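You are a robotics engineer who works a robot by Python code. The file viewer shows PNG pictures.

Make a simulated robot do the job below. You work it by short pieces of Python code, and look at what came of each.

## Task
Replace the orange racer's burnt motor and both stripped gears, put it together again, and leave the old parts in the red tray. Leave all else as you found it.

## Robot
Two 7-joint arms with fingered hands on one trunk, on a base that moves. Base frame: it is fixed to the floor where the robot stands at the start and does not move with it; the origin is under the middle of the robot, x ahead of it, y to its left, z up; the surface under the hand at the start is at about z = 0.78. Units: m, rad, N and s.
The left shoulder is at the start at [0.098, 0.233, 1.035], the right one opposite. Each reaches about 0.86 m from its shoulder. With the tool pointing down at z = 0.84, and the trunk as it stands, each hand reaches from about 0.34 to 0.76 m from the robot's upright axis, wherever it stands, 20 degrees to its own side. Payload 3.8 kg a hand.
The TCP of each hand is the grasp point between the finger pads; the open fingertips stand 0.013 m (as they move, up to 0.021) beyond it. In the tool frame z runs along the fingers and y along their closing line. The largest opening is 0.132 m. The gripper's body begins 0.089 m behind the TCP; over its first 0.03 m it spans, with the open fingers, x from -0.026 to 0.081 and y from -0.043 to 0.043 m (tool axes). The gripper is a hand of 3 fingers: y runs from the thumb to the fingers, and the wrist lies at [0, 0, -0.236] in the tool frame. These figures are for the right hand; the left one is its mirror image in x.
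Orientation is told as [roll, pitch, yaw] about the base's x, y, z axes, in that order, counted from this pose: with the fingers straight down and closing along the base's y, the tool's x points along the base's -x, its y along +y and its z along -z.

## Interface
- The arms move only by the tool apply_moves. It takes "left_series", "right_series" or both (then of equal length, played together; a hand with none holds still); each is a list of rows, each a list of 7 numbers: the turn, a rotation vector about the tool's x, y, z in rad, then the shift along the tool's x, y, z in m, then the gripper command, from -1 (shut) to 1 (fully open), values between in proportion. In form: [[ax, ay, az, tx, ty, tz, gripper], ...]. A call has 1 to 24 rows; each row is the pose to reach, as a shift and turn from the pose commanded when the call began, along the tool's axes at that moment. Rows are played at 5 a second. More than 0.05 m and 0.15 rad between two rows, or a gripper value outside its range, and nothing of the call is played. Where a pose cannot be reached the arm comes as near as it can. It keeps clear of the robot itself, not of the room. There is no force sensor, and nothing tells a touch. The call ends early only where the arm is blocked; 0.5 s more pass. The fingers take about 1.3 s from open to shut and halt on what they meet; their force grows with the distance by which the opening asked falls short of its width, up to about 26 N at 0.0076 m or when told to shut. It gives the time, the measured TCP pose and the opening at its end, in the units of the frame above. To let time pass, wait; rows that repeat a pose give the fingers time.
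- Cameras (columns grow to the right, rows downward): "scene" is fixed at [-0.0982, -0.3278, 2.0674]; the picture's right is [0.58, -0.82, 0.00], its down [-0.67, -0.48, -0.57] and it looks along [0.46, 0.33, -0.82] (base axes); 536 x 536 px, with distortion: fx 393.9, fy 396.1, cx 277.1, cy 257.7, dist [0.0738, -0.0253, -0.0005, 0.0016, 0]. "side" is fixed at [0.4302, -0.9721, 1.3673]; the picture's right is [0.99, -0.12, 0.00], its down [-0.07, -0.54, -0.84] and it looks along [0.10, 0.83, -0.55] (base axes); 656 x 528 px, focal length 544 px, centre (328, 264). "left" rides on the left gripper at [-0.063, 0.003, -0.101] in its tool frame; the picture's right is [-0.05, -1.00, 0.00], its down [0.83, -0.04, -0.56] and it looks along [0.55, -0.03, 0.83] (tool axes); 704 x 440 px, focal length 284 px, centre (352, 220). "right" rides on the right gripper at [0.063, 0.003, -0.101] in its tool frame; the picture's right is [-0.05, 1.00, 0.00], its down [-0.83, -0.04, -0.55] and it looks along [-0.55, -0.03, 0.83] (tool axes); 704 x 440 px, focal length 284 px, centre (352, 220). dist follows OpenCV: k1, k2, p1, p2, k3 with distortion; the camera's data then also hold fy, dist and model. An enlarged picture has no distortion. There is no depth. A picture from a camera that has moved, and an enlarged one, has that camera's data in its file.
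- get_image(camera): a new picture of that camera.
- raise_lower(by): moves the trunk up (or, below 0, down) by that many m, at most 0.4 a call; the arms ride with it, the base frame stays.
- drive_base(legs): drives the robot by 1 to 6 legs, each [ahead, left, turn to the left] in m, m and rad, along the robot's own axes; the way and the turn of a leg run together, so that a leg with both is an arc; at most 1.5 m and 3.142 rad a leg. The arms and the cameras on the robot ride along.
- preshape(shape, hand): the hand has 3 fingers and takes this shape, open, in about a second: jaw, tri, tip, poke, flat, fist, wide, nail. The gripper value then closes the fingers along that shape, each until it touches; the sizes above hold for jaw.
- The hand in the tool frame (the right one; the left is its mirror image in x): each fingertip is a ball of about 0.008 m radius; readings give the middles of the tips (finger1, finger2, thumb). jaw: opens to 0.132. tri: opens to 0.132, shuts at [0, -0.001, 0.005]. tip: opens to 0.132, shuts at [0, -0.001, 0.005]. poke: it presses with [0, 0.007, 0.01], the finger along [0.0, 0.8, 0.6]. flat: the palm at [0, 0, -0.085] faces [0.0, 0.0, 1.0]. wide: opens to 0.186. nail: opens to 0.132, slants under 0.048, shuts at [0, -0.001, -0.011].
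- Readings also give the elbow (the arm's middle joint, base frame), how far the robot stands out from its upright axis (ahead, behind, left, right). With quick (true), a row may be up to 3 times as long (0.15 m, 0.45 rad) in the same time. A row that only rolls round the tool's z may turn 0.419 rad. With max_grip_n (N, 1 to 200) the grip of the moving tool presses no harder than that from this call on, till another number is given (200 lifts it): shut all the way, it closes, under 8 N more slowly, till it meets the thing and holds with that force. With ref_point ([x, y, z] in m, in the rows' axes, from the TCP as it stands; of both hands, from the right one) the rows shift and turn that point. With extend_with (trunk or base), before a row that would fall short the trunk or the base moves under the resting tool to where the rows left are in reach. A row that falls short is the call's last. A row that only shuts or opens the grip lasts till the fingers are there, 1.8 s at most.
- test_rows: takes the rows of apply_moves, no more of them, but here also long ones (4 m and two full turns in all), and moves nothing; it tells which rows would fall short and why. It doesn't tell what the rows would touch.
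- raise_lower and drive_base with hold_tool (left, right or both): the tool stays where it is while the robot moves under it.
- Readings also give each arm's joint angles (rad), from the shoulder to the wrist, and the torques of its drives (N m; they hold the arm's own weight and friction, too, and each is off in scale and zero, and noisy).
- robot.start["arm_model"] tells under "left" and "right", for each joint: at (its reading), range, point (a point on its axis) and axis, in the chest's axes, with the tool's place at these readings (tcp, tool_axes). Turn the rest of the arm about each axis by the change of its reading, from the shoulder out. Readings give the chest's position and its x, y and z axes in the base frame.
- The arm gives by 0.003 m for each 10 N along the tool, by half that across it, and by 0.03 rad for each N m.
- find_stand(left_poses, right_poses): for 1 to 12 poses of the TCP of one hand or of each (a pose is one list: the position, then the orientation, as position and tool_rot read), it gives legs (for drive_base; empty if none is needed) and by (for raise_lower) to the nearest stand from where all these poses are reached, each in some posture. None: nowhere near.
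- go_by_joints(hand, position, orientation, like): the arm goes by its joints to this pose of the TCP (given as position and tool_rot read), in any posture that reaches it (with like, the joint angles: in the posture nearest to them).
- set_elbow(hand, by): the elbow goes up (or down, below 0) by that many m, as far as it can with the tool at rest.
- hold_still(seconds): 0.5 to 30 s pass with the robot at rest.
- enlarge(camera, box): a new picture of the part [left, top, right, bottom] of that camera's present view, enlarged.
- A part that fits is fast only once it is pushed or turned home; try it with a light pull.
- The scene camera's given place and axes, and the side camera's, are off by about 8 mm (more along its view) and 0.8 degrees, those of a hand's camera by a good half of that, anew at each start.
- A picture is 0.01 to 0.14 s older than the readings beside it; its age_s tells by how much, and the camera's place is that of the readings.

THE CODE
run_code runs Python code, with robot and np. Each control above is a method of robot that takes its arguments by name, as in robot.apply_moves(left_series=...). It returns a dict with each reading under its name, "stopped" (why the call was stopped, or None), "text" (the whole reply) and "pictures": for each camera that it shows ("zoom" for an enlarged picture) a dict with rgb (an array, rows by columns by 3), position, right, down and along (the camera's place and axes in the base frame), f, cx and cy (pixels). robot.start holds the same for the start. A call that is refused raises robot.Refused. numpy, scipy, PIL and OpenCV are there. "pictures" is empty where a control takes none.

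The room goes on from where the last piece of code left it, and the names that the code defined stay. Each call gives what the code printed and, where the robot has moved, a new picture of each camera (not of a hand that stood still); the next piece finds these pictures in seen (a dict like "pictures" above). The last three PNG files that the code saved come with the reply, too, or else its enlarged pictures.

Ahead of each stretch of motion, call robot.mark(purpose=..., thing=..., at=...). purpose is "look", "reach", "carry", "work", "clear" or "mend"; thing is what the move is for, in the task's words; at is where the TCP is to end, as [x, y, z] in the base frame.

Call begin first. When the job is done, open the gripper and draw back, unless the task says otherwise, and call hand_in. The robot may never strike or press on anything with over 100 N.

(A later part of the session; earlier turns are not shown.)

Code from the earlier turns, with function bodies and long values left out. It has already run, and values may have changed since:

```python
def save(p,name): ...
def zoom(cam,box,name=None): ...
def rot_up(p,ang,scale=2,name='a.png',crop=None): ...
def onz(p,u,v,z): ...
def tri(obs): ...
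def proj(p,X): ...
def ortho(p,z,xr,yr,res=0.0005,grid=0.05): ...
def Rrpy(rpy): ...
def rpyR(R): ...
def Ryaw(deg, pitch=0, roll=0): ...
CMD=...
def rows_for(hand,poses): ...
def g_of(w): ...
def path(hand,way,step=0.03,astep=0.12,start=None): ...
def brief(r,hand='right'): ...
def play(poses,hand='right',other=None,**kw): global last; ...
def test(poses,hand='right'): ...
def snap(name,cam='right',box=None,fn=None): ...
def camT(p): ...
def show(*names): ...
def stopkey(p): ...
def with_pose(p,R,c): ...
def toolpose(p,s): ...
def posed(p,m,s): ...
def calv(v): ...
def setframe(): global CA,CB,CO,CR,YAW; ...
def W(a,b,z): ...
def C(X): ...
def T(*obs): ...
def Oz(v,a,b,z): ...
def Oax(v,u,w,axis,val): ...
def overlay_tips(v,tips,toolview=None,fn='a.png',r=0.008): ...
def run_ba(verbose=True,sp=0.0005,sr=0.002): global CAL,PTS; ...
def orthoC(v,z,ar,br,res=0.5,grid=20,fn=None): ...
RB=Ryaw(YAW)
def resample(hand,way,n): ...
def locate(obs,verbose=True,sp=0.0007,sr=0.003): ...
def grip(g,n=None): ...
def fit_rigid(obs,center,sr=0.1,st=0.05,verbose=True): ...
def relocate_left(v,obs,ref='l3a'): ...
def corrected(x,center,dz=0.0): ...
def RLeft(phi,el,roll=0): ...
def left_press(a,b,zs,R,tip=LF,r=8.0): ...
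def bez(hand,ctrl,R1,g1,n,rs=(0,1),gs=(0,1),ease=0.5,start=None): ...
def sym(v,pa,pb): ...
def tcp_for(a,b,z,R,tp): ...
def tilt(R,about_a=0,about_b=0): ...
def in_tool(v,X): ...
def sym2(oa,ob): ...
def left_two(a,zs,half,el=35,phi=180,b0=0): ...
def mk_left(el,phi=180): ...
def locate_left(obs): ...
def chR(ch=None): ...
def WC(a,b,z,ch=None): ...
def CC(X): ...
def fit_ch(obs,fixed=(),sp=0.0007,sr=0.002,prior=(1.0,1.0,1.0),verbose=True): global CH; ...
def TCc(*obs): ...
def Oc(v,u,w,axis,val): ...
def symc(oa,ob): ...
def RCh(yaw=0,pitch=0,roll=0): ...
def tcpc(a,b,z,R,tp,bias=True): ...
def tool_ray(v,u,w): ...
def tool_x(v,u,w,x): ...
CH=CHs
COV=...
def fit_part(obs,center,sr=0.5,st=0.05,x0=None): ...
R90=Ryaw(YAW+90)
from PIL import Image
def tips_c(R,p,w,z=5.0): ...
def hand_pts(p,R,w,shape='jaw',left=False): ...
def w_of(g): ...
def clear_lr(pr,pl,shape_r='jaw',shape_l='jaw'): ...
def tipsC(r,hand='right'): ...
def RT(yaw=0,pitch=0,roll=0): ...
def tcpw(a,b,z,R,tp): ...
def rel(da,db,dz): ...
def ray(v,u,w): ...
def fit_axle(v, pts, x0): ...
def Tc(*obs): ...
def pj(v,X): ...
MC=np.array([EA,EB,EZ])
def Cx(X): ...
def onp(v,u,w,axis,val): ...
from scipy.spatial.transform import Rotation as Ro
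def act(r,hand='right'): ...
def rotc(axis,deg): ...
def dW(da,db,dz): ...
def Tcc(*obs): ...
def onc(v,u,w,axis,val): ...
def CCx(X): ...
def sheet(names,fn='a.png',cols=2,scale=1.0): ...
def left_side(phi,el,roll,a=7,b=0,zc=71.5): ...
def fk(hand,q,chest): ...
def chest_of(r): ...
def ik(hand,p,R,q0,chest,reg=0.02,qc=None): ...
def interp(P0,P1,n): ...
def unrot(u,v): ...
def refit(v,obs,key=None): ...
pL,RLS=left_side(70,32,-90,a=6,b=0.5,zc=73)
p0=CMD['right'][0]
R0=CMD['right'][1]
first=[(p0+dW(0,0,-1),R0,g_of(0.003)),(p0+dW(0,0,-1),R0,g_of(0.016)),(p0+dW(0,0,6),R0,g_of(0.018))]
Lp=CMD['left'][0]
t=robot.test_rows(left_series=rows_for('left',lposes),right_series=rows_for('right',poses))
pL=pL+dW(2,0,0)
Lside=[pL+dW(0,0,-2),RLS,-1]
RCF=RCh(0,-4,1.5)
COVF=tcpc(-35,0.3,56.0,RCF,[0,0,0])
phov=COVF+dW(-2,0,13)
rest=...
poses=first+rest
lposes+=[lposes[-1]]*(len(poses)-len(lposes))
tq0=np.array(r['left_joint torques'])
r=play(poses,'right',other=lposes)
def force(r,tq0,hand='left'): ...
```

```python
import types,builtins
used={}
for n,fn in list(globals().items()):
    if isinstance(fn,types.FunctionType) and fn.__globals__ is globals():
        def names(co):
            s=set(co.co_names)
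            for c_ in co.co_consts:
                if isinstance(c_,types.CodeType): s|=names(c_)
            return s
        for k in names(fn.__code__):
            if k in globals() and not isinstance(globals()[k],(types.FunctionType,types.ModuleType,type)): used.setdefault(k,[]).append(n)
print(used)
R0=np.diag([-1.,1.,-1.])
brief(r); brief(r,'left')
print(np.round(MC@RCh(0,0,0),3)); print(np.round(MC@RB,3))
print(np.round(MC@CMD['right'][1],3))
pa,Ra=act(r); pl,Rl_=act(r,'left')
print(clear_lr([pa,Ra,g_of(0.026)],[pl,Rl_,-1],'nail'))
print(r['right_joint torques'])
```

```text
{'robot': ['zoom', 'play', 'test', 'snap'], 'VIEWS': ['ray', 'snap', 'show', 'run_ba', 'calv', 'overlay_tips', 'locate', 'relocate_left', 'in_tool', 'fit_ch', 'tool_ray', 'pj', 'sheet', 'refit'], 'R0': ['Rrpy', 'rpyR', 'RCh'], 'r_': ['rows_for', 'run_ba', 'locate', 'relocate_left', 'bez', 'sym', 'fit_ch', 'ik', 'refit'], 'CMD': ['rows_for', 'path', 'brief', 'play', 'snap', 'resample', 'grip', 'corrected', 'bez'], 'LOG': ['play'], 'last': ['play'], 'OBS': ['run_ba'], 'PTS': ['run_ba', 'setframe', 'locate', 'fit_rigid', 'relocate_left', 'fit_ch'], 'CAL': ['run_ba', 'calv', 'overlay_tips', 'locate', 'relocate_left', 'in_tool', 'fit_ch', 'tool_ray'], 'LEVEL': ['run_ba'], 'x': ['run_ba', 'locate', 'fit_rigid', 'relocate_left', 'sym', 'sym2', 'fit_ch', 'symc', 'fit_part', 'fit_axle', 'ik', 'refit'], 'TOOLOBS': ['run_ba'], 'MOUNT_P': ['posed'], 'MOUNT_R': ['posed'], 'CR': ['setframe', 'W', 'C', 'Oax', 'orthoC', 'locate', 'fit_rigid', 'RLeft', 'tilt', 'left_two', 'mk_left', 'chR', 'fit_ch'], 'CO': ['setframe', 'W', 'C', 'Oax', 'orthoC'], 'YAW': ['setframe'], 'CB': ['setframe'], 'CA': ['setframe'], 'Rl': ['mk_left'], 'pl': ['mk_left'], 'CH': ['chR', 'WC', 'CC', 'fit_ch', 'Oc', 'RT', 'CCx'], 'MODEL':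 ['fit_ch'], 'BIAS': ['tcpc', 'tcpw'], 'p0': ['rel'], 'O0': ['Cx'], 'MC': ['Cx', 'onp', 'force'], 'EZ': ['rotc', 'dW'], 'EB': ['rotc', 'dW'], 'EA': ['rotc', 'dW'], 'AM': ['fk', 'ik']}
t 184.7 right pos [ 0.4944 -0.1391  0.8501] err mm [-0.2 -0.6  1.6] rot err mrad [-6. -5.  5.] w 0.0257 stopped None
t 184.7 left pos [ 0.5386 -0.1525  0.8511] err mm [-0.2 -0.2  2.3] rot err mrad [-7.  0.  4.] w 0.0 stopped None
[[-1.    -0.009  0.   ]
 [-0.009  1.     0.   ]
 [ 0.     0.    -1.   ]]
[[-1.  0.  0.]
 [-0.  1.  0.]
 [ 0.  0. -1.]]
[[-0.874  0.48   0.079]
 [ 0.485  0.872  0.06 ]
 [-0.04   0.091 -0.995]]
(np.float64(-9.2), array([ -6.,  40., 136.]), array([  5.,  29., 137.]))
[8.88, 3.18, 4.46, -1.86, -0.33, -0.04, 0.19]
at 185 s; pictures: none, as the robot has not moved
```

```python
print(r['left_fingertips'])
RCF=RCh(0,-3,1.5)
COVF=tcpc(-35,0.3,56.0,RCF,[0,0,0])
phov=COVF+dW(-0.5,0,9)
poses=interp(CMD['right'],(phov+dW(-1,0,3),RCF,g_of(0.027)),4)+[(phov,RCF,g_of(0.027))]
Lact=[act(r,'left')[0],RLS,-1]
print([clear_lr(q,Lact,'nail')[0].item() for q in poses])
lposes=[(CMD['left'][0]+dW(0,0,-d),RLS,-1) for d in (0.5,1,1.5,2,2)]
robot.mark(purpose='mend',thing='front gear cover of the orange racer',at=[float(x) for x in phov])
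r=play(poses,'right',other=lposes); brief(r); brief(r,'left'); print(r['right_fingertips'],tipsC(r),tipsC(r,'left'),r['left_fingertips'],force(r,tq0))
snap('r68','right',[250,120,460,300],'a.png')
snap('s68','side',[280,235,360,300],'b.png')
v=snap('l68','left',[310,20,510,240],'c.png'); Image.open('c.png').rotate(-90,expand=True).save('c.png')
```

```text
[[-0.0122, 0.0048, 0.0033], [0.0117, 0.0034, 0.0053], [0.0002, 0.0006, 0.0018]]
[-2.8, 2.9, 8.6, 10.8, 11.3]
t 187.2 right pos [ 0.4951 -0.1391  0.8468] err mm [-0.9 -0.1  2.3] rot err mrad [-2. -1.  3.] w 0.0264 stopped None
t 187.2 right pos [ 0.4951 -0.1391  0.8468] err mm [-0.9 -0.1  2.3] rot err mrad [-2. -1.  3.] w 0.0264 stopped None
t 187.2 left pos [ 0.5401 -0.1518  0.8502] err mm [1.3 0.5 3.4] rot err mrad [-7. -3.  3.] w 0.0 stopped None
[[0.0121, 0.0211, -0.009], [-0.0119, 0.0205, -0.0107], [0.0002, -0.0213, -0.0116]] [array([-49. ,  20.7,  75.7]), array([-25.1,  20.1,  78.6]), array([-37.1, -21.7,  77.8])] [array([-3.9, -1.9, 72.4]), array([ 19.5, -11.3,  71.6]), array([ 9.5, -0.7, 69.5])] [[-0.0124, 0.0059, 0.0052], [0.0128, 0.0054, 0.0063], [-0.0003, 0.0003, 0.0019]] [-0.6 -3.8 -6.7]
at 188 s; pictures: scene, right, side, a.png, b.png, c.png
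```

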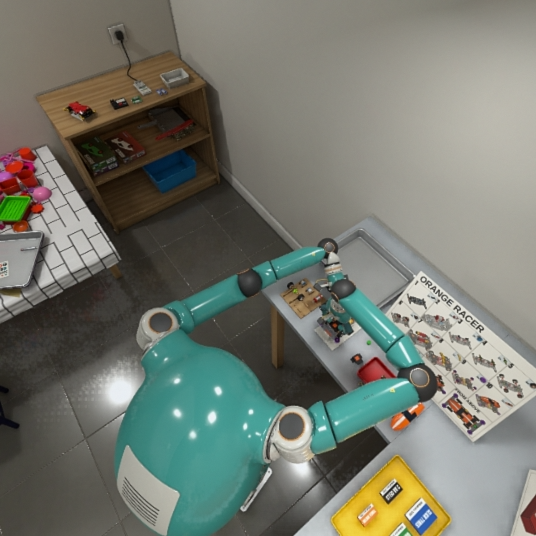

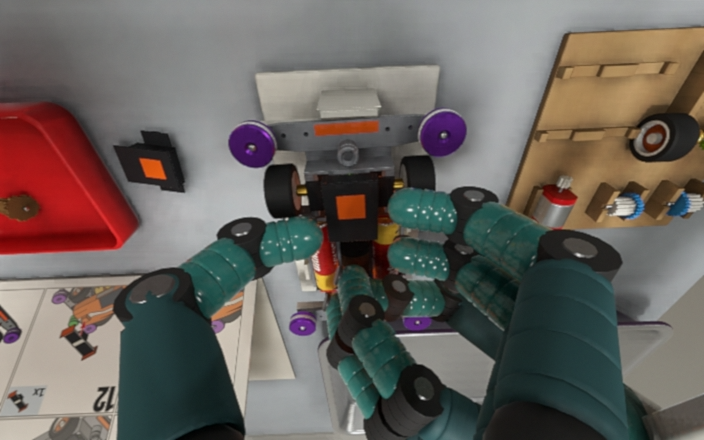

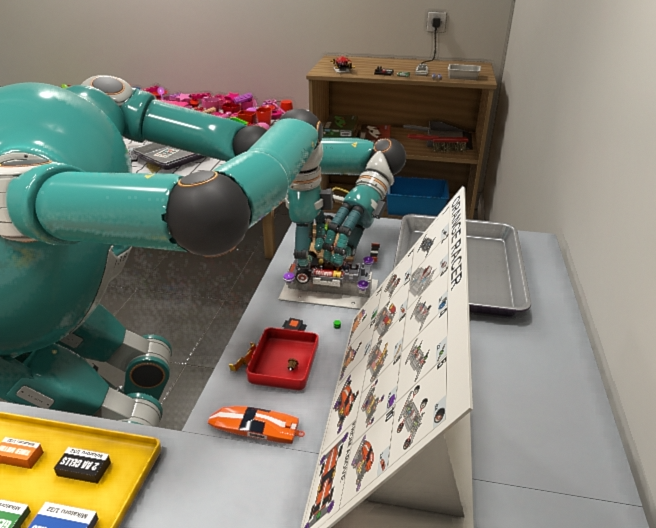

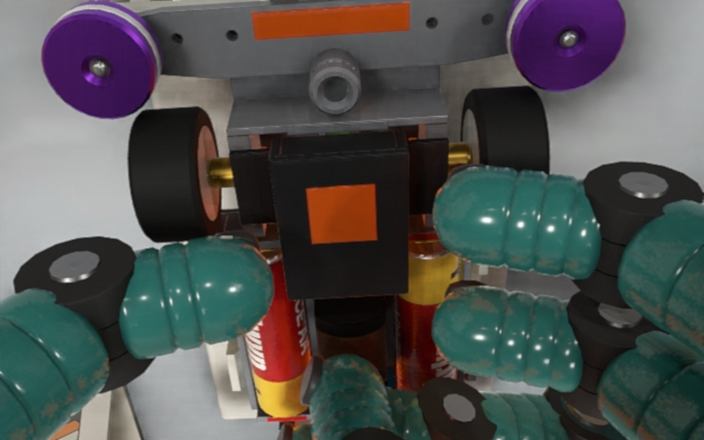

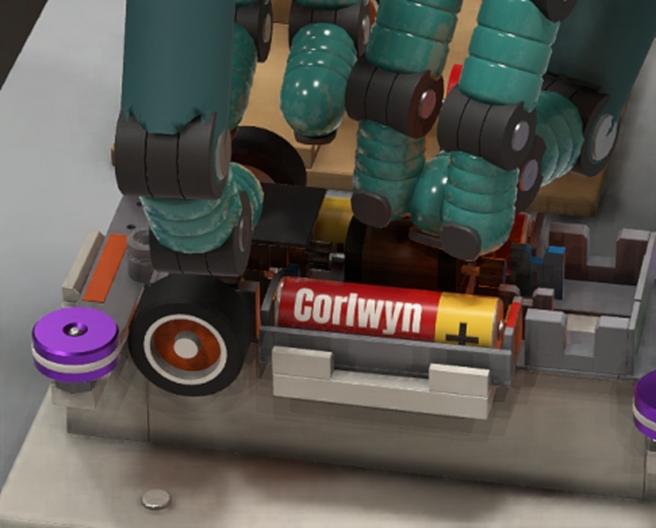

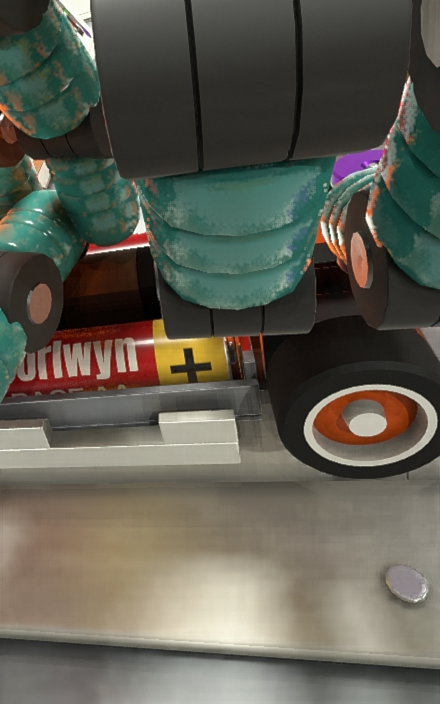

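```python
fit_ch([('r68','FR',99,68),('r68','FL',569,39),('r68',(-67,-27,43.3),178,38),('r68',(-67,-18,43.3),232,35),('r68',(-67,18,43.3),432,22),('r68',(-67,27,43.3),488,19)])
for nm,u,v in [('front R',275,158),('front L',408,152),('rear R',287,298),('rear L',409,293),('sq fR',306,187),('sq fL',375,184),('sq rR',311,243),('sq rL',377,240)]:
    print(nm,onc('r68',u,v,2,62.7))
snap('r68b','right',[300,155,410,255],'a.png')
print(tipsC(r))
```

```text
chassis [-1.17  0.31  0.86] res [-2.  0.  3. -0.  4. -0. -0. -0.  1.  0. -5.  0.]
  right rot mrad [-0.  -0.1 -0. ] shift [0.02 0.24 0.33]
front R [-52.4 -10.8  62.7]
front L [-52.   11.7  62.7]
rear R [-21.  -12.1  62.7]
rear L [-20.5  11.9  62.7]
sq fR [-46.3  -6.1  62.7]
sq fL [-46.    6.   62.7]
sq rR [-34.1  -6.2  62.7]
sq rL [-33.9   6.   62.7]
[array([-48.8,  21.5,  75.7]), array([-24.9,  20.8,  78.6]), array([-37.2, -21. ,  77.8])]
at 190 s; pictures: a.png
```

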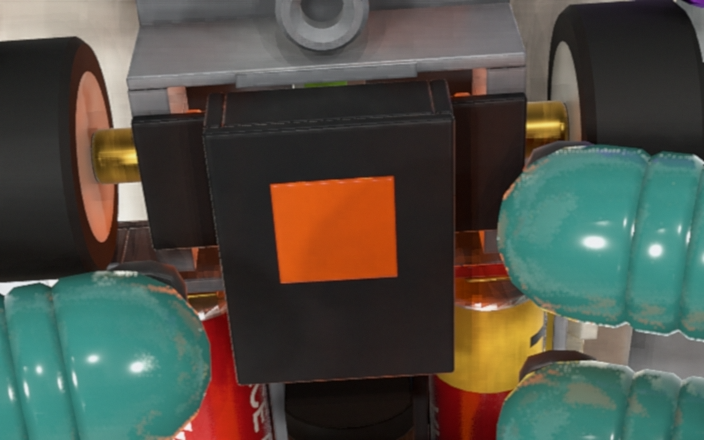

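```python
RCF=RCh(0,-1.5,2.2)
COVF=tcpc(-34.6,0.2,54.4,RCF,[0,0,0])
p0=CMD['right'][0]
poses=[(p0+(COVF-p0)*t,RCF,g_of(0.027)) for t in (0.4,0.75,1.0)]
robot.mark(purpose='reach',thing='front gear cover of the orange racer',at=[float(x) for x in COVF])
r=play(poses,'right'); brief(r); print(r['right_fingertips'],tipsC(r))
r=play([(COVF,RCF,g_of(0.011))],'right',max_grip_n=14); brief(r); print(r['right_fingertips'],tipsC(r))
snap('r69','right',[280,150,430,290],'a.png')
snap('s69','side',[280,235,360,300],'b.png')
```

```text
t 191.2 right pos [ 0.4957 -0.1392  0.8366] err mm [-0.9  0.7  2.7] rot err mrad [ 1. -5.  0.] w 0.0271 stopped None
t 191.2 right pos [ 0.4957 -0.1392  0.8366] err mm [-0.9  0.7  2.7] rot err mrad [ 1. -5.  0.] w 0.0271 stopped None
[[0.0125, 0.0209, -0.0108], [-0.0119, 0.0205, -0.0107], [0.0002, -0.0213, -0.0116]] [array([-48.5,  21.1,  67.9]), array([-24.1,  20.7,  68.5]), array([-36.3, -21.1,  67.3])]
t 192.4 right pos [ 0.497  -0.14    0.8346] err mm [ 0.4 -0.1  0.7] rot err mrad [-0. -3.  0.] w 0.0201 stopped None
t 192.4 right pos [ 0.497  -0.14    0.8346] err mm [ 0.4 -0.1  0.7] rot err mrad [-0. -3.  0.] w 0.0201 stopped None
[[0.0109, 0.0174, -0.0113], [-0.0117, 0.0167, -0.0116], [-0.0005, -0.0191, -0.0133]] [array([-45.5,  17.2,  66.2]), array([-22.9,  16.5,  67.2]), array([-34.1, -19.3,  67.2])]
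at 193 s; pictures: scene, right, side, a.png, b.png
```

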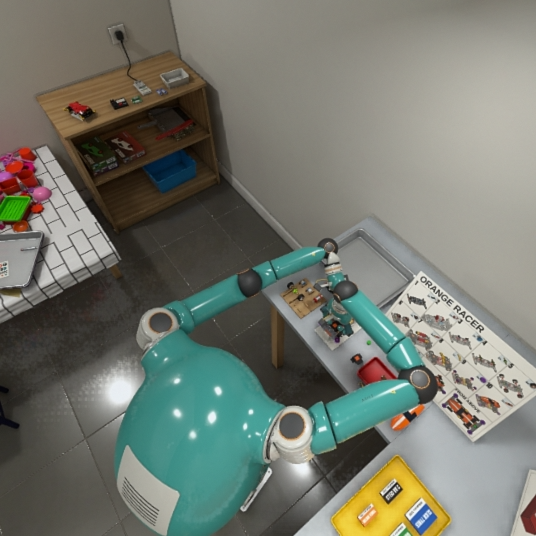

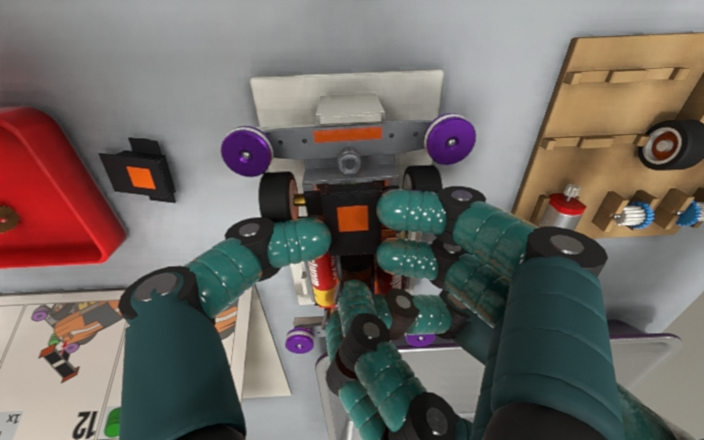

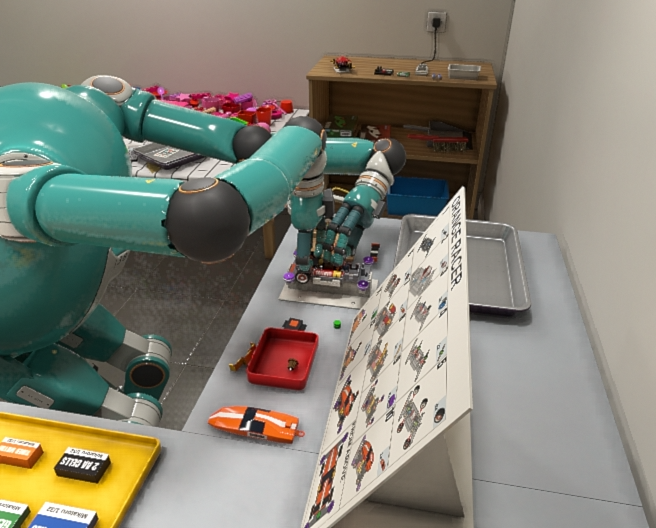

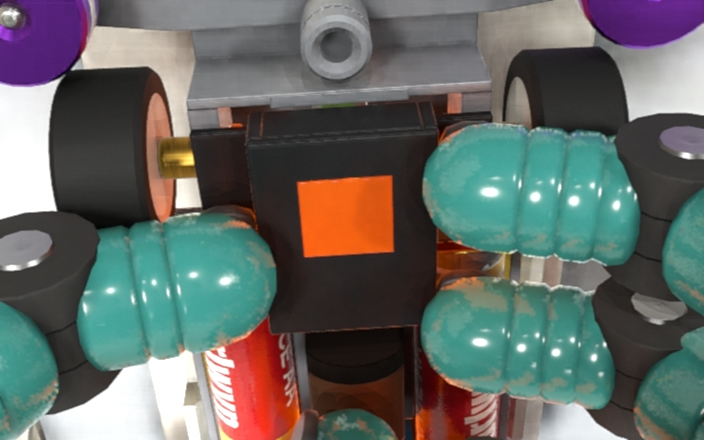

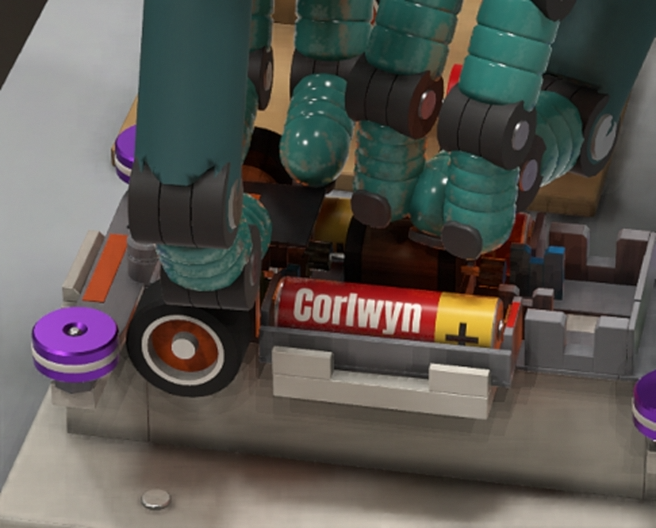

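```python
COVF_SEAT=[act(r)[0].copy(),RCF.copy(),CH.copy()]
g=CMD['right'][2]
robot.mark(purpose='work',thing='pull the front gear cover off',at=[float(x) for x in COVF+dW(0,0,9)])
r=play([(COVF+dW(0,0,d),RCF,g) for d in (1.5,3,4.5,6.5,9)],'right'); brief(r); brief(r,'left'); print(r['right_fingertips'],tipsC(r))
snap('r70','right',[280,150,430,290],'a.png')
snap('s70','side',[280,235,360,300],'b.png')
```

```text
t 194.6 right pos [ 0.4963 -0.1398  0.8445] err mm [-0.3  0.1  1.6] rot err mrad [ 1. -5.  0.] w 0.0156 stopped None
t 194.6 right pos [ 0.4963 -0.1398  0.8445] err mm [-0.3  0.1  1.6] rot err mrad [ 1. -5.  0.] w 0.0156 stopped None
t 194.6 left pos [ 0.54   -0.152   0.8503] err mm [1.2 0.3 3.5] rot err mrad [-7. -3.  3.] w 0.0 stopped None
[[0.012, 0.0149, -0.0104], [-0.0126, 0.0148, -0.0113], [0.0001, -0.0179, -0.0122]] [array([-47.3,  14.7,  75.1]), array([-22.7,  14.6,  76.8]), array([-35.4, -18.1,  75.9])]
at 195 s; pictures: scene, right, side, a.png, b.png
```

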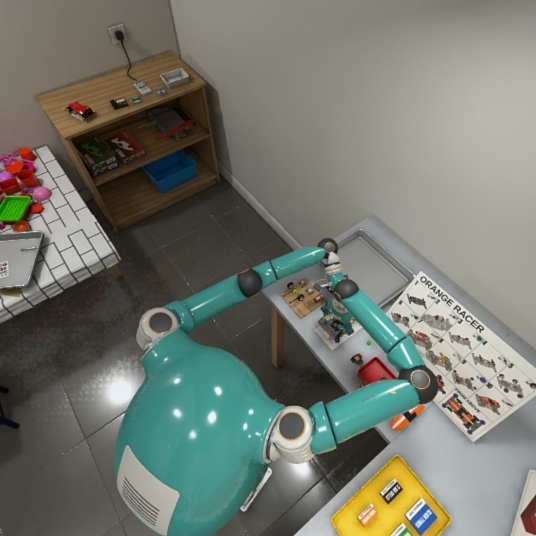

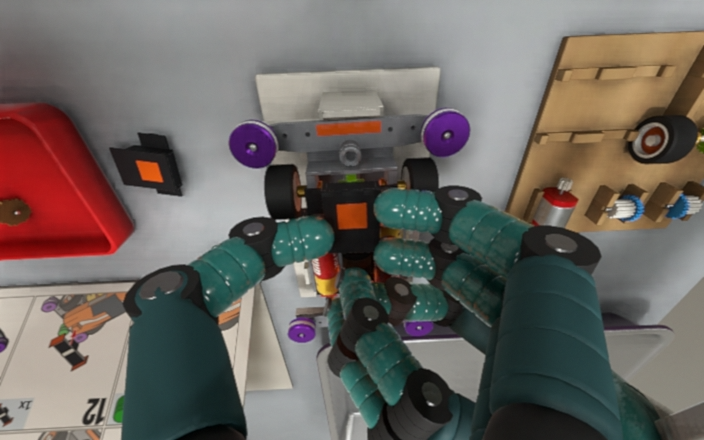

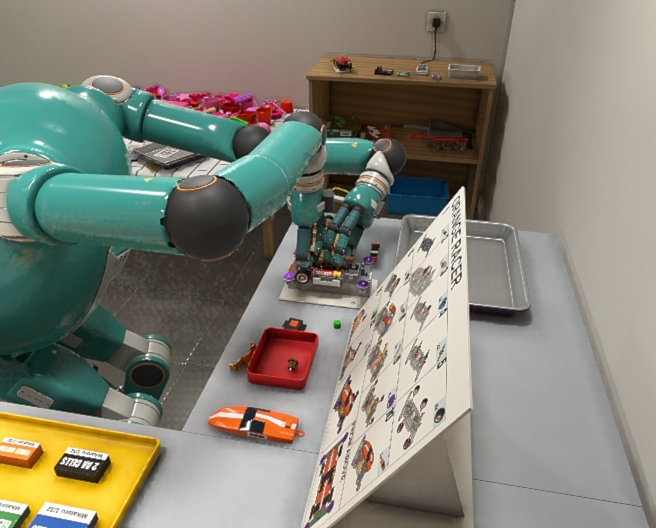

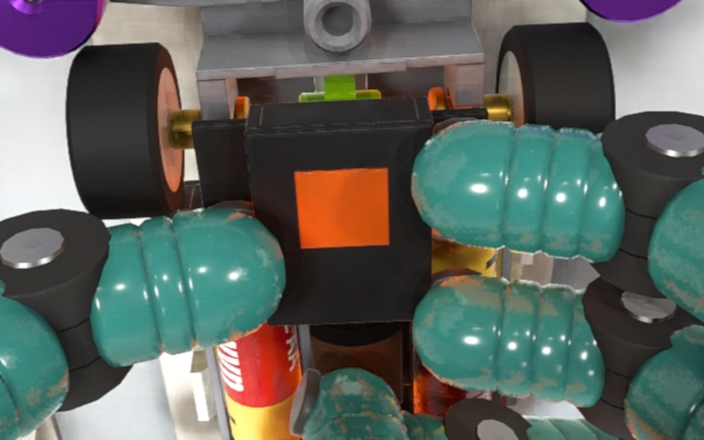

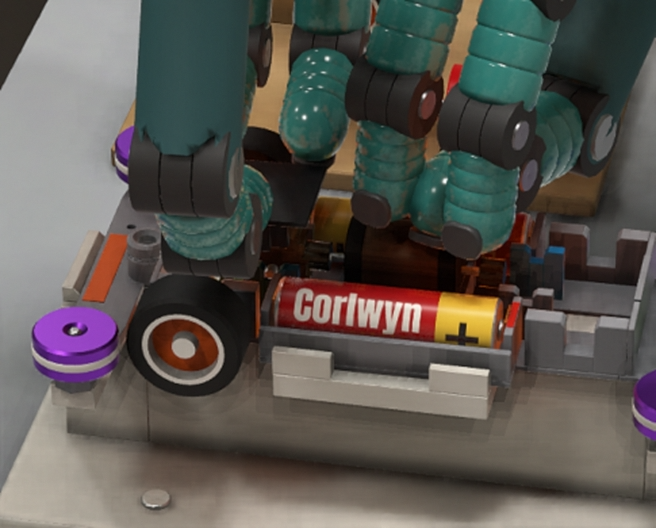

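```python
snap('r70f','right',None,None)
print([onp('r70f',u,v,2,5.5) for u,v in [(258,74),(440,67)]], 'rear cover',[onp('r70f',u,v,2,12) for u,v in [(111,148),(172,150),(181,194),(130,187)]])
print(COV)
obs=[('r70',(-46.2,-6.1,62.7),295,171),('r70',(-46.2,6.1,62.7),388,168),('r70',(-34,6.1,62.7),388,243),('r70',(-34,-6.1,62.7),301,247),('r70',(-20.6,-12,62.7),268,324),('r70',(-20.6,12,62.7),430,319),('r70',(-52.2,-11.8,62.7),248,147)]
Rp,sh=fit_part(obs,(-35,0,62.7))[:2]
print(np.degrees(Ro.from_matrix(Rp).as_rotvec()),sh)
print(CC(act(r)[0]))
# table front edge in an earlier still
print([onp('r59',u,v,2,1) for u,v in []], [onp('r59d',0,0,2,1)])
sc=seen['side']; snap('s70f','side',[225,270,345,400],'a.png')
```

```text
[array([-87. , -44.8,   5.5]), array([-86.6,  46.9,   5.5])] rear cover [array([ -55. , -130.8,   12. ]), array([-52.3, -98.6,  12. ]), array([ -24.6, -104.2,   12. ]), array([ -30.9, -132.1,   12. ])]
{'RR': (52, -11.9, 62.7), 'RL': (52, 11.9, 62.7), 'FL': (20.3, 11.9, 62.7), 'FR': (20.3, -11.9, 62.7), 's1': (34, -6.1, 62.8), 's2': (34, 6.1, 62.8), 's3': (46.4, 6.1, 62.8), 's4': (46.4, -6.1, 62.8), 'w1': (34, 20, 56.3), 'w2': (50, 20, 56.3), 'w3': (34, -20, 56.3), 'w4': (50, -20, 56.3)}
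rot deg (a,b,z) [-0.4 -1.1 -0.2] centre [-32.07  -0.88  65.28] res [ 0.  5. -1.  2.  0.  2.  1.  3.  1.  1. -1. -4. -0. -8.]
[-0.3781 -1.1188 -0.1677] [-32.066   -0.8805  65.2784]
[-35.    0.2  64.5]
[] [array([-86.6, 100. ,   1. ])]
at 197 s; pictures: a.png
```

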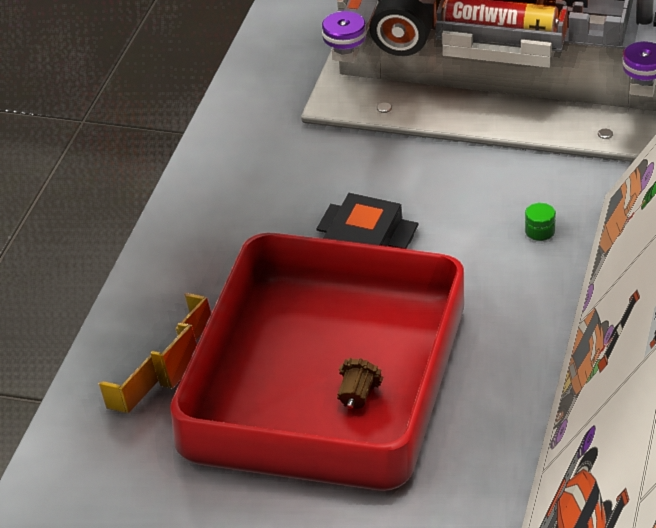

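```python
p0=CMD['right'][0]; g=CMD['right'][2]
COV2_PUT=W(-42,-75,6.0)
poses=bez('right',[p0+dW(-6,0,38),W(-52,-75,115),W(-42,-77,70),COV2_PUT],R90,g,18,rs=(0.22,0.82))
Lact=[act(r,'left')[0],RLS,-1]
cl=[clear_lr(q,Lact,'nail')[0].item() for q in poses]
def lowest_over_car(q,shape='nail'):
    Pn,rn=hand_pts(q[0],q[1],w_of(q[2]),shape); m=(np.abs(Pn[:,0])<78+rn)&(np.abs(Pn[:,1])<50+rn*0.5)
    return round(float((Pn[m,2]-rn[m]).min()),1) if m.any() else None
print([(tuple(np.round(C(q[0])).astype(int).tolist()),c_,lowest_over_car(q)) for q,c_ in zip(poses,cl)])
assert min(cl)>6
test(poses,'right')
```

```text
[((-37, 0, 68), 6.0, 69.5), ((-38, -3, 74), 5.6, 75.5), ((-39, -7, 80), 6.1, 81.8), ((-41, -13, 86), 8.1, 87.6), ((-42, -21, 91), 13.6, 92.2), ((-44, -31, 93), 20.9, 95.0), ((-45, -42, 94), 29.0, 95.1), ((-45, -52, 90), 36.8, 92.2), ((-45, -61, 84), 42.8, 85.9), ((-45, -67, 74), 46.5, 76.7), ((-44, -71, 64), 50.1, 66.4), ((-44, -73, 54), 54.4, 58.5), ((-43, -75, 44), 57.8, 50.8), ((-43, -75, 34), 50.5, None), ((-42, -75, 25), 43.8, None), ((-42, -75, 18), 44.0, None), ((-42, -75, 11), 43.8, None), ((-42, -75, 6), 44.0, None)]
Traceback (most recent call last):
  File "code147", line 11, in <module>
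    assert min(cl)>6
           ^^^^^^^^^
AssertionError
at 197 s; pictures: none, as the robot has not moved
```

```python
poses=bez('right',[p0+dW(-14,0,38),W(-54,-75,115),W(-42,-77,70),COV2_PUT],R90,g,18,rs=(0.22,0.82))
cl=[clear_lr(q,Lact,'nail')[0].item() for q in poses]; print(cl[:6])
assert min(cl)>6
robot.mark(purpose='carry',thing='front gear cover to the table',at=[float(x) for x in COV2_PUT])
r=play(poses,'right',max_grip_n=9); brief(r); print(r['right_fingertips'])
snap('r71','right',[270,150,440,290],'a.png')
snap('s71','side',[265,275,345,340],'b.png')
```

```text
[6.9, 7.4, 8.9, 11.5, 17.0, 24.0]
t 201.5 right pos [ 0.4686 -0.2097  0.7863] err mm [ 0.4 -0.1  0.3] rot err mrad [-2. -3. -2.] w 0.0156 stopped None
t 201.5 right pos [ 0.4686 -0.2097  0.7863] err mm [ 0.4 -0.1  0.3] rot err mrad [-2. -3. -2.] w 0.0156 stopped None
[[0.0112, 0.016, -0.01], [-0.0126, 0.0148, -0.0113], [0.0001, -0.0179, -0.0122]]
at 202 s; pictures: scene, right, side, a.png, b.png
```

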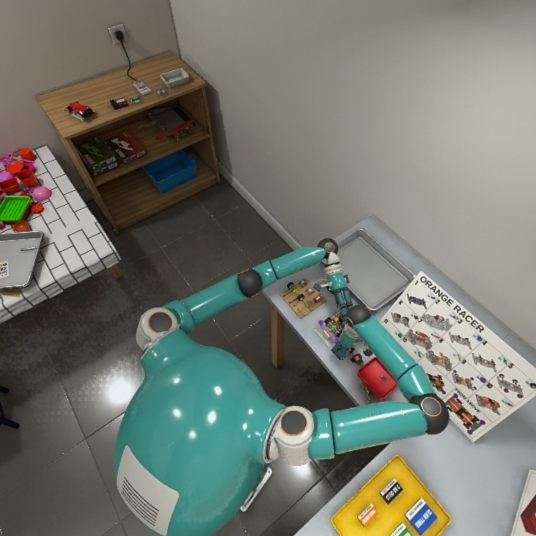

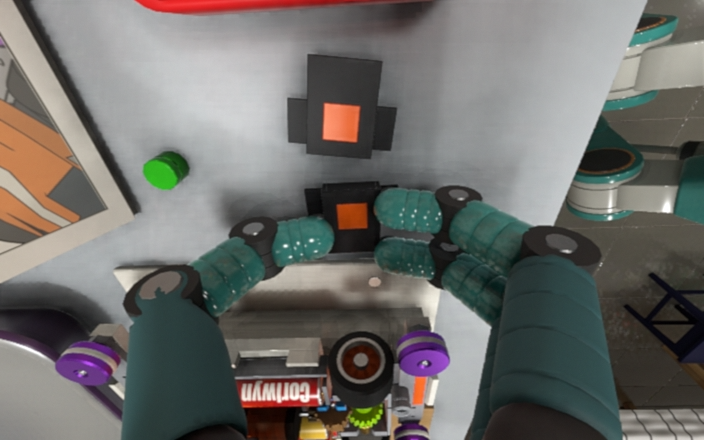

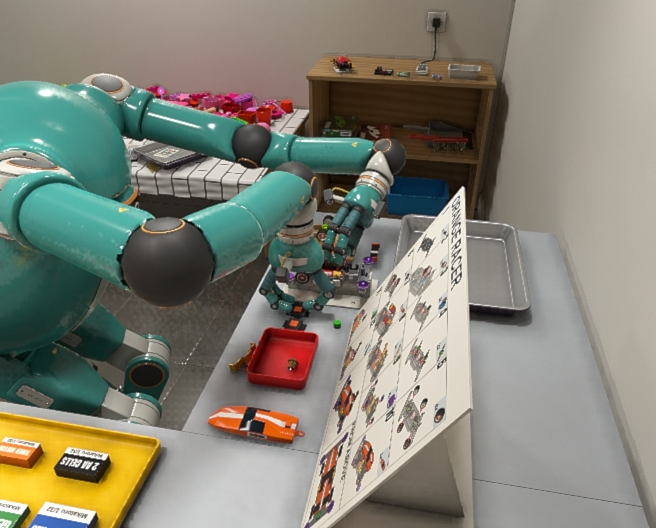

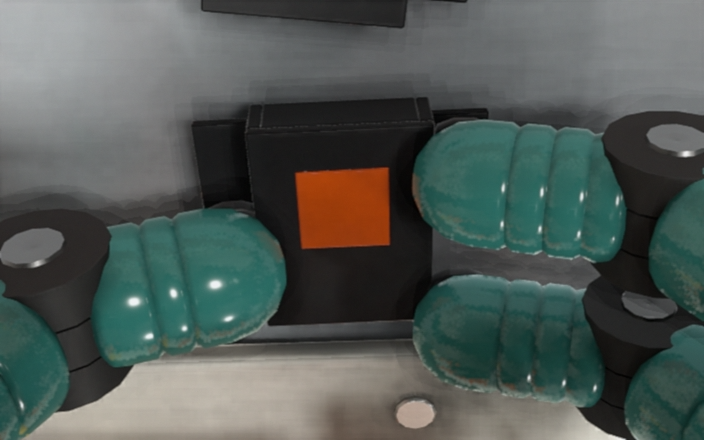

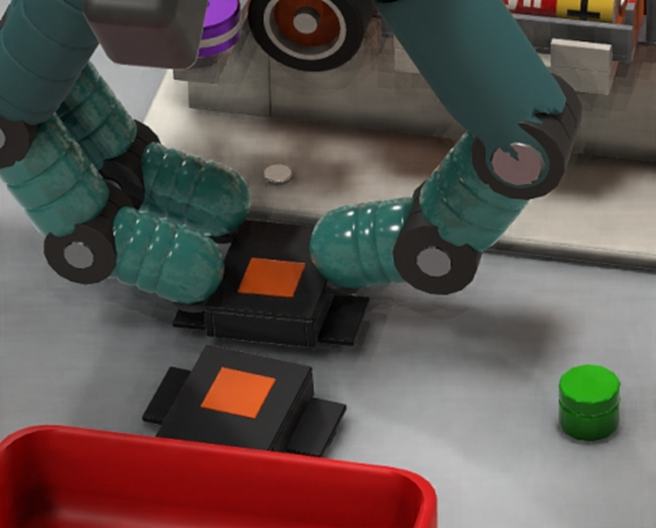

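```python
print('sheet edge',[onp('r54full',u,v,2,1) for u,v in [(8,0),(60,90),(120,190),(172,275)]])
print('tray rear rim',[onp('r54full',u,v,2,24) for u,v in [(126,0),(160,90),(185,160)]])
print('tray front rim',[onp('r54full',u,v,2,24) for u,v in [(500,0),(487,80),(473,155)]])
print('side',[onp('s70f',u,v,2,1) for u,v in [(604,200),(527,527),(410,478),(180,450)]],[onp('s70f',u,v,2,24) for u,v in [(463,270),(418,435),(172,410),(247,240)]])
snap('r71f','right',None,'a.png')
snap('r71b','right',[270,40,430,170],'b.png')
```

```text
sheet edge [array([  61.5, -204.1,    1. ]), array([  61.4, -179. ,    1. ]), array([  60.3, -139.2,    1. ]), array([ 58.3, -88.5,   1. ])]
tray rear rim [array([  11., -200.,   24.]), array([  11.3, -180.3,   24. ]), array([  12.1, -159.9,   24. ])]
tray front rim [array([ -77.6, -195.6,   24. ]), array([ -78.2, -178.5,   24. ]), array([ -78.4, -157.3,   24. ])]
side [array([ 55.6, -76.4,   1. ]), array([  56.8, -265.8,    1. ]), array([  10.7, -250.5,    1. ]), array([ -76. , -252.9,    1. ])] [array([  11.7, -159.5,   24. ]), array([  14.3, -251.4,   24. ]), array([ -76.1, -256.1,   24. ]), array([ -76.9, -157.9,   24. ])]
at 204 s; pictures: a.png, b.png
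```

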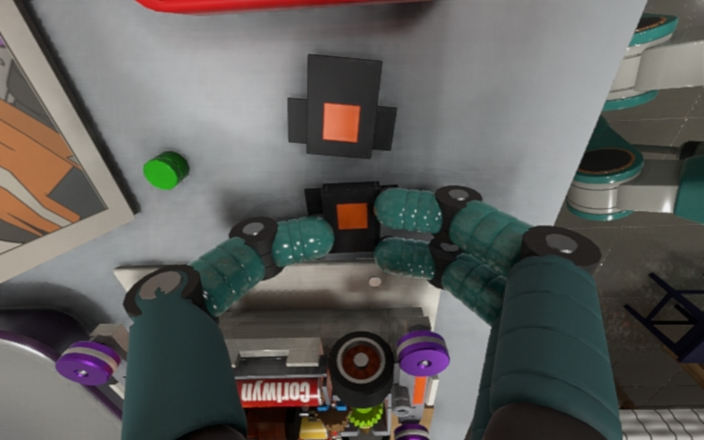

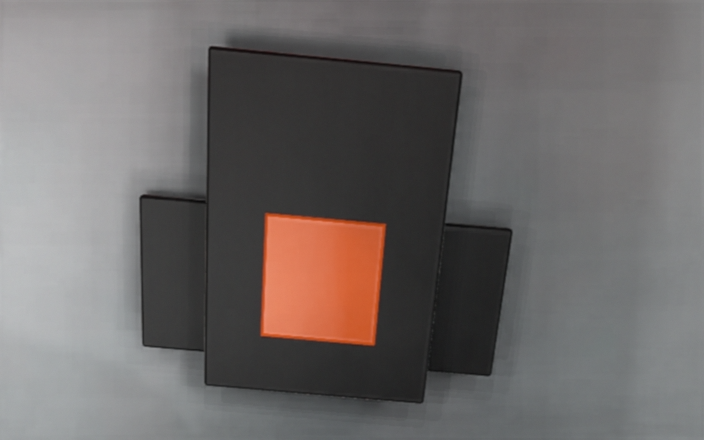

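```python
RAXF=RCh(-7.5,-16)
AXF_TP=np.array([6.1,-0.5,5.0])
pseat=tcpc(-42,0,49.9,RAXF,AXF_TP)
print(tips_c(RAXF,pseat,75,5))
phov=pseat-RAXF[:,2]*0.026
p0=CMD['right'][0]
first=[(p0+dW(0,0,-0.7),R90,g_of(0.011)),(p0+dW(0,0,-0.7),R90,g_of(0.026)),(p0+dW(0,0,7),R90,g_of(0.028))]
rest=bez('right',[p0+dW(0,-3,75),W(-62,-65,125),W(-62,-3,120),phov],RAXF,g_of(0.090),16,rs=(0.2,0.85),gs=(0.5,0.95),start=first[-1])
poses=first+rest
cl=[clear_lr(q,Lact,'nail')[0].item() for q in poses]
print([(tuple(np.round(C(q[0])).astype(int).tolist()),c_,lowest_over_car(q)) for q,c_ in zip(poses,cl)])
print(clear_lr([pseat,RAXF,g_of(0.085)],Lact),clear_lr([pseat,RAXF,g_of(0.045)],Lact),clear_lr([pseat+dW(0,0,20),RAXF,g_of(0.045)],Lact))
test(poses,'right')
```

```text
{'f1': array([-42. ,  46.4,  49.4]), 'f2': array([-18.8,  43.2,  56.1]), 'th': array([-42.2, -46.4,  50.4])}
[((-42, -75, 5), 44.1, None), ((-42, -75, 5), 43.8, None), ((-42, -75, 13), 43.3, None), ((-42, -75, 19), 43.7, None), ((-42, -75, 27), 43.8, None), ((-43, -75, 36), 44.2, None), ((-44, -75, 46), 52.3, None), ((-45, -73, 58), 60.0, 60.8), ((-47, -71, 70), 57.2, 71.5), ((-49, -67, 81), 54.7, 83.4), ((-52, -60, 92), 52.6, 92.3), ((-54, -52, 101), 49.6, 100.0), ((-56, -41, 107), 44.7, 105.5), ((-57, -29, 109), 34.1, 91.4), ((-56, -18, 106), 30.1, 89.1), ((-54, -9, 100), 27.2, 84.2), ((-51, -4, 93), 18.9, 77.7), ((-48, -2, 86), 12.3, 70.8), ((-46, -1, 81), 10.2, 65.2)]
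(np.float64(14.5), array([-32.,  66., 105.]), array([-21., 102., 126.])) (np.float64(20.5), array([-22.,  28.,  56.]), array([14., 14., 60.])) (np.float64(15.6), array([-22.,  28.,  76.]), array([-4.,  2., 87.]))
every row is in reach
right fingertips at the last pose, as now bent (base frame): [[0.48, -0.117, 0.868], [0.5, -0.128, 0.876], [0.476, -0.153, 0.872]]
at 206 s; pictures: scene, side
```

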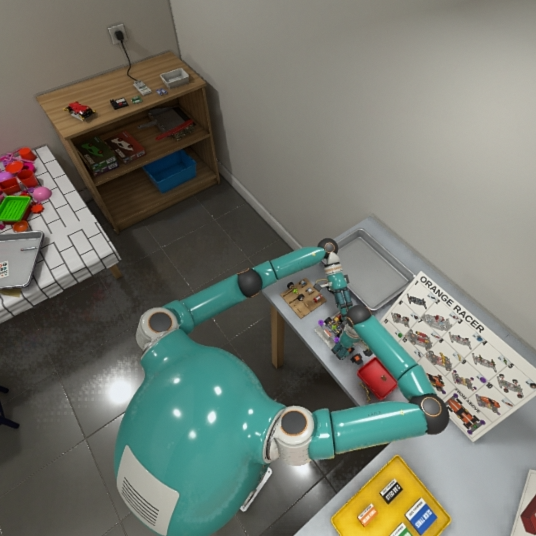

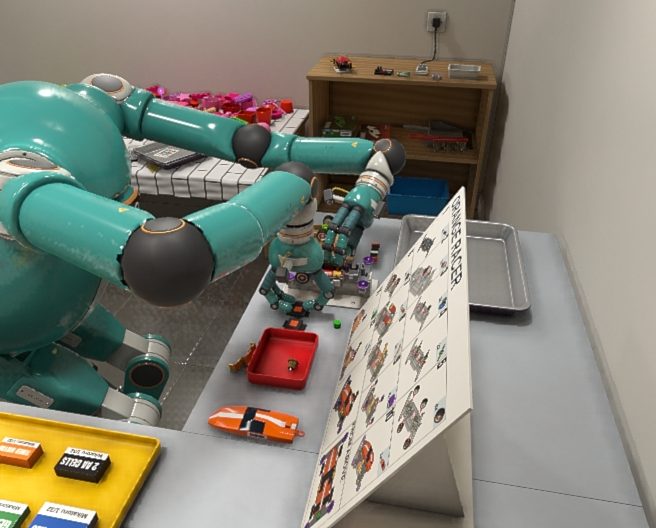

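```python
for nm,u,v,xx in [('w88 f1 upper',590,252,23),('w88 f1 distal',524,189,21.5),('w88 th upper',134,294,12),('w88 th distal',207,228,10.5),('w16 f1 upper',565,245,23),('w16 f1 distal',459,194,21.5),('w16 th upper',160,286,12),('w16 th distal',252,229,10.5)]:
    print(nm,np.round(tool_x('r70f',u,v,xx),1))
```

```text
w88 f1 upper [ 23.   56.8 -52.5]
w88 f1 distal [ 21.5  58.8 -17.8]
w88 th upper [ 12.  -60.5 -51.3]
w88 th distal [ 10.5 -55.  -18.2]
w16 f1 upper [ 23.   52.8 -49.6]
w16 f1 distal [ 21.5  36.3 -19.5]
w16 th upper [ 12.  -54.7 -48.6]
w16 th distal [ 10.5 -37.4 -20. ]
at 206 s; pictures: none, as the robot has not moved
```

```python
def hand_pts(p,R,w,shape='jaw',left=False):
    out=[]
    if shape=='nail' and w<48:
        chain=lambda s:[(s*(8+w/2),-11,9),(s*(29+w/2),-20,10.5),(s*(50+w*0.25),-49,12),(s*33,-92,13)]
    else:
        chain=lambda s:[(s*(8+w/2),5,9),(s*(24+w*0.385),-17,10.5),(s*(45+w*0.16),-50,12),(s*33,-92,13)]
    for x_,s in ((12.2,1),(-12.2,1),(0,-1)):
        c_=chain(s)
        for i in range(3):
            for t_ in np.linspace(0,1,5):
                y,z,r_=np.array(c_[i])*(1-t_)+np.array(c_[i+1])*t_
                out.append(([x_,y,z],r_))
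    for y in (-20,0,20):
        for z in (-112,-135): out.append(([0,y,z],28))
    sx=-1 if left else 1
    out.append(([sx*65,3,-108],19)); out.append(([sx*45,3,-120],12))
    for z in range(-160,-260,-25): out.append(([0,0,z],42))
    Pn=np.array([Cx(p+R@np.array(v_)/1000) for v_,r_ in out]); rn=np.array([r_ for v_,r_ in out])
    return Pn,rn
robot.mark(purpose='reach',thing='front axle of the orange racer',at=[float(x) for x in pseat])
r=play(poses,'right',max_grip_n=24); brief(r); print(r['right_fingertips'],tipsC(r))
snap('r72','right',[250,110,470,290],'a.png')
snap('r72b','right',[300,140,410,240],'b.png')
snap('s72','side',[280,235,360,300],'c.png')
```

```text
Traceback (most recent call last):
  File "code152", line 22, in <module>
    r=play(poses,'right',max_grip_n=24); brief(r); print(r['right_fingertips'],tipsC(r))
  File "code10", line 41, in play
    r=robot.apply_moves(**args,**kw)
Refused: row 8 steps farther than a row can; nothing moved
at 207 s; pictures: scene, side
```

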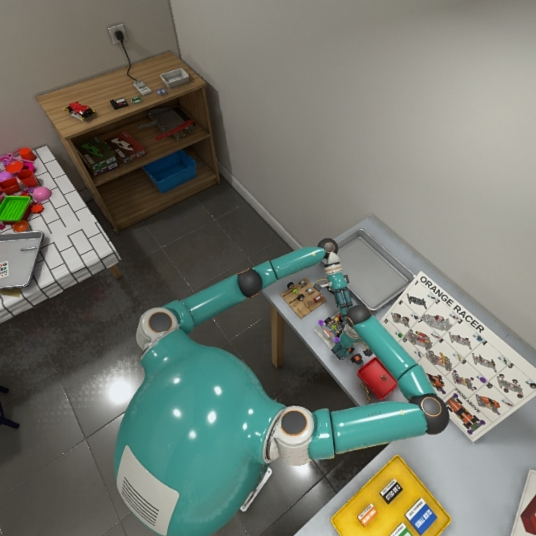

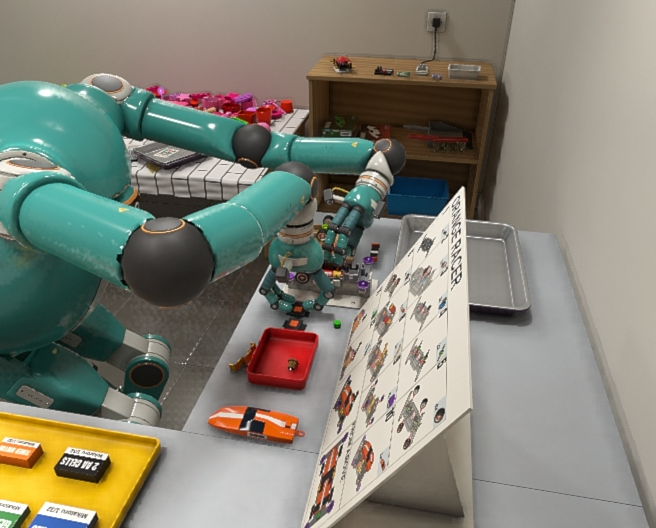

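```python
print(np.round(C(CMD['right'][0]),1))
rest=bez('right',[p0+dW(0,-3,75),W(-62,-65,125),W(-62,-3,120),phov],RAXF,g_of(0.090),19,rs=(0.2,0.86),gs=(0.5,0.95),start=first[-1])
poses=first+rest
def steps(poses,hand='right'):
    pp=[CMD[hand]]+list(poses)
    return max(np.linalg.norm(b_[0]-a_[0]) for a_,b_ in zip(pp[:-1],pp[1:])),max(np.linalg.norm(Ro.from_matrix(b_[1]@a_[1].T).as_rotvec()) for a_,b_ in zip(pp[:-1],pp[1:]))
print(steps(poses),min(clear_lr(q,Lact,'nail')[0] for q in poses))
r=play(poses,'right'); brief(r); print(r['right_fingertips'],tipsC(r))
snap('r72','right',[250,110,470,290],'a.png')
snap('r72b','right',[300,140,410,240],'b.png')
snap('s72','side',[280,235,360,300],'c.png')
```

```text
[-42. -75.   6.]
(np.float64(0.010846316008795074), np.float64(0.13588770102781803)) 24.3
t 214.4 right pos [ 0.4861 -0.1383  0.8622] err mm [-0.7 -0.8  1.3] rot err mrad [-2. -6. -3.] w 0.0899 stopped None
t 214.4 right pos [ 0.4861 -0.1383  0.8622] err mm [-0.7 -0.8  1.3] rot err mrad [-2. -6. -3.] w 0.0899 stopped None
[[0.0119, 0.0529, 0.0059], [-0.0126, 0.052, 0.0061], [0.0003, -0.0543, 0.0041]] [array([-48. ,  52.8,  75.1]), array([-24.8,  48.6,  81.8]), array([-51.2, -55. ,  76.2])]
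at 215 s; pictures: scene, right, side, a.png, b.png, c.png
```

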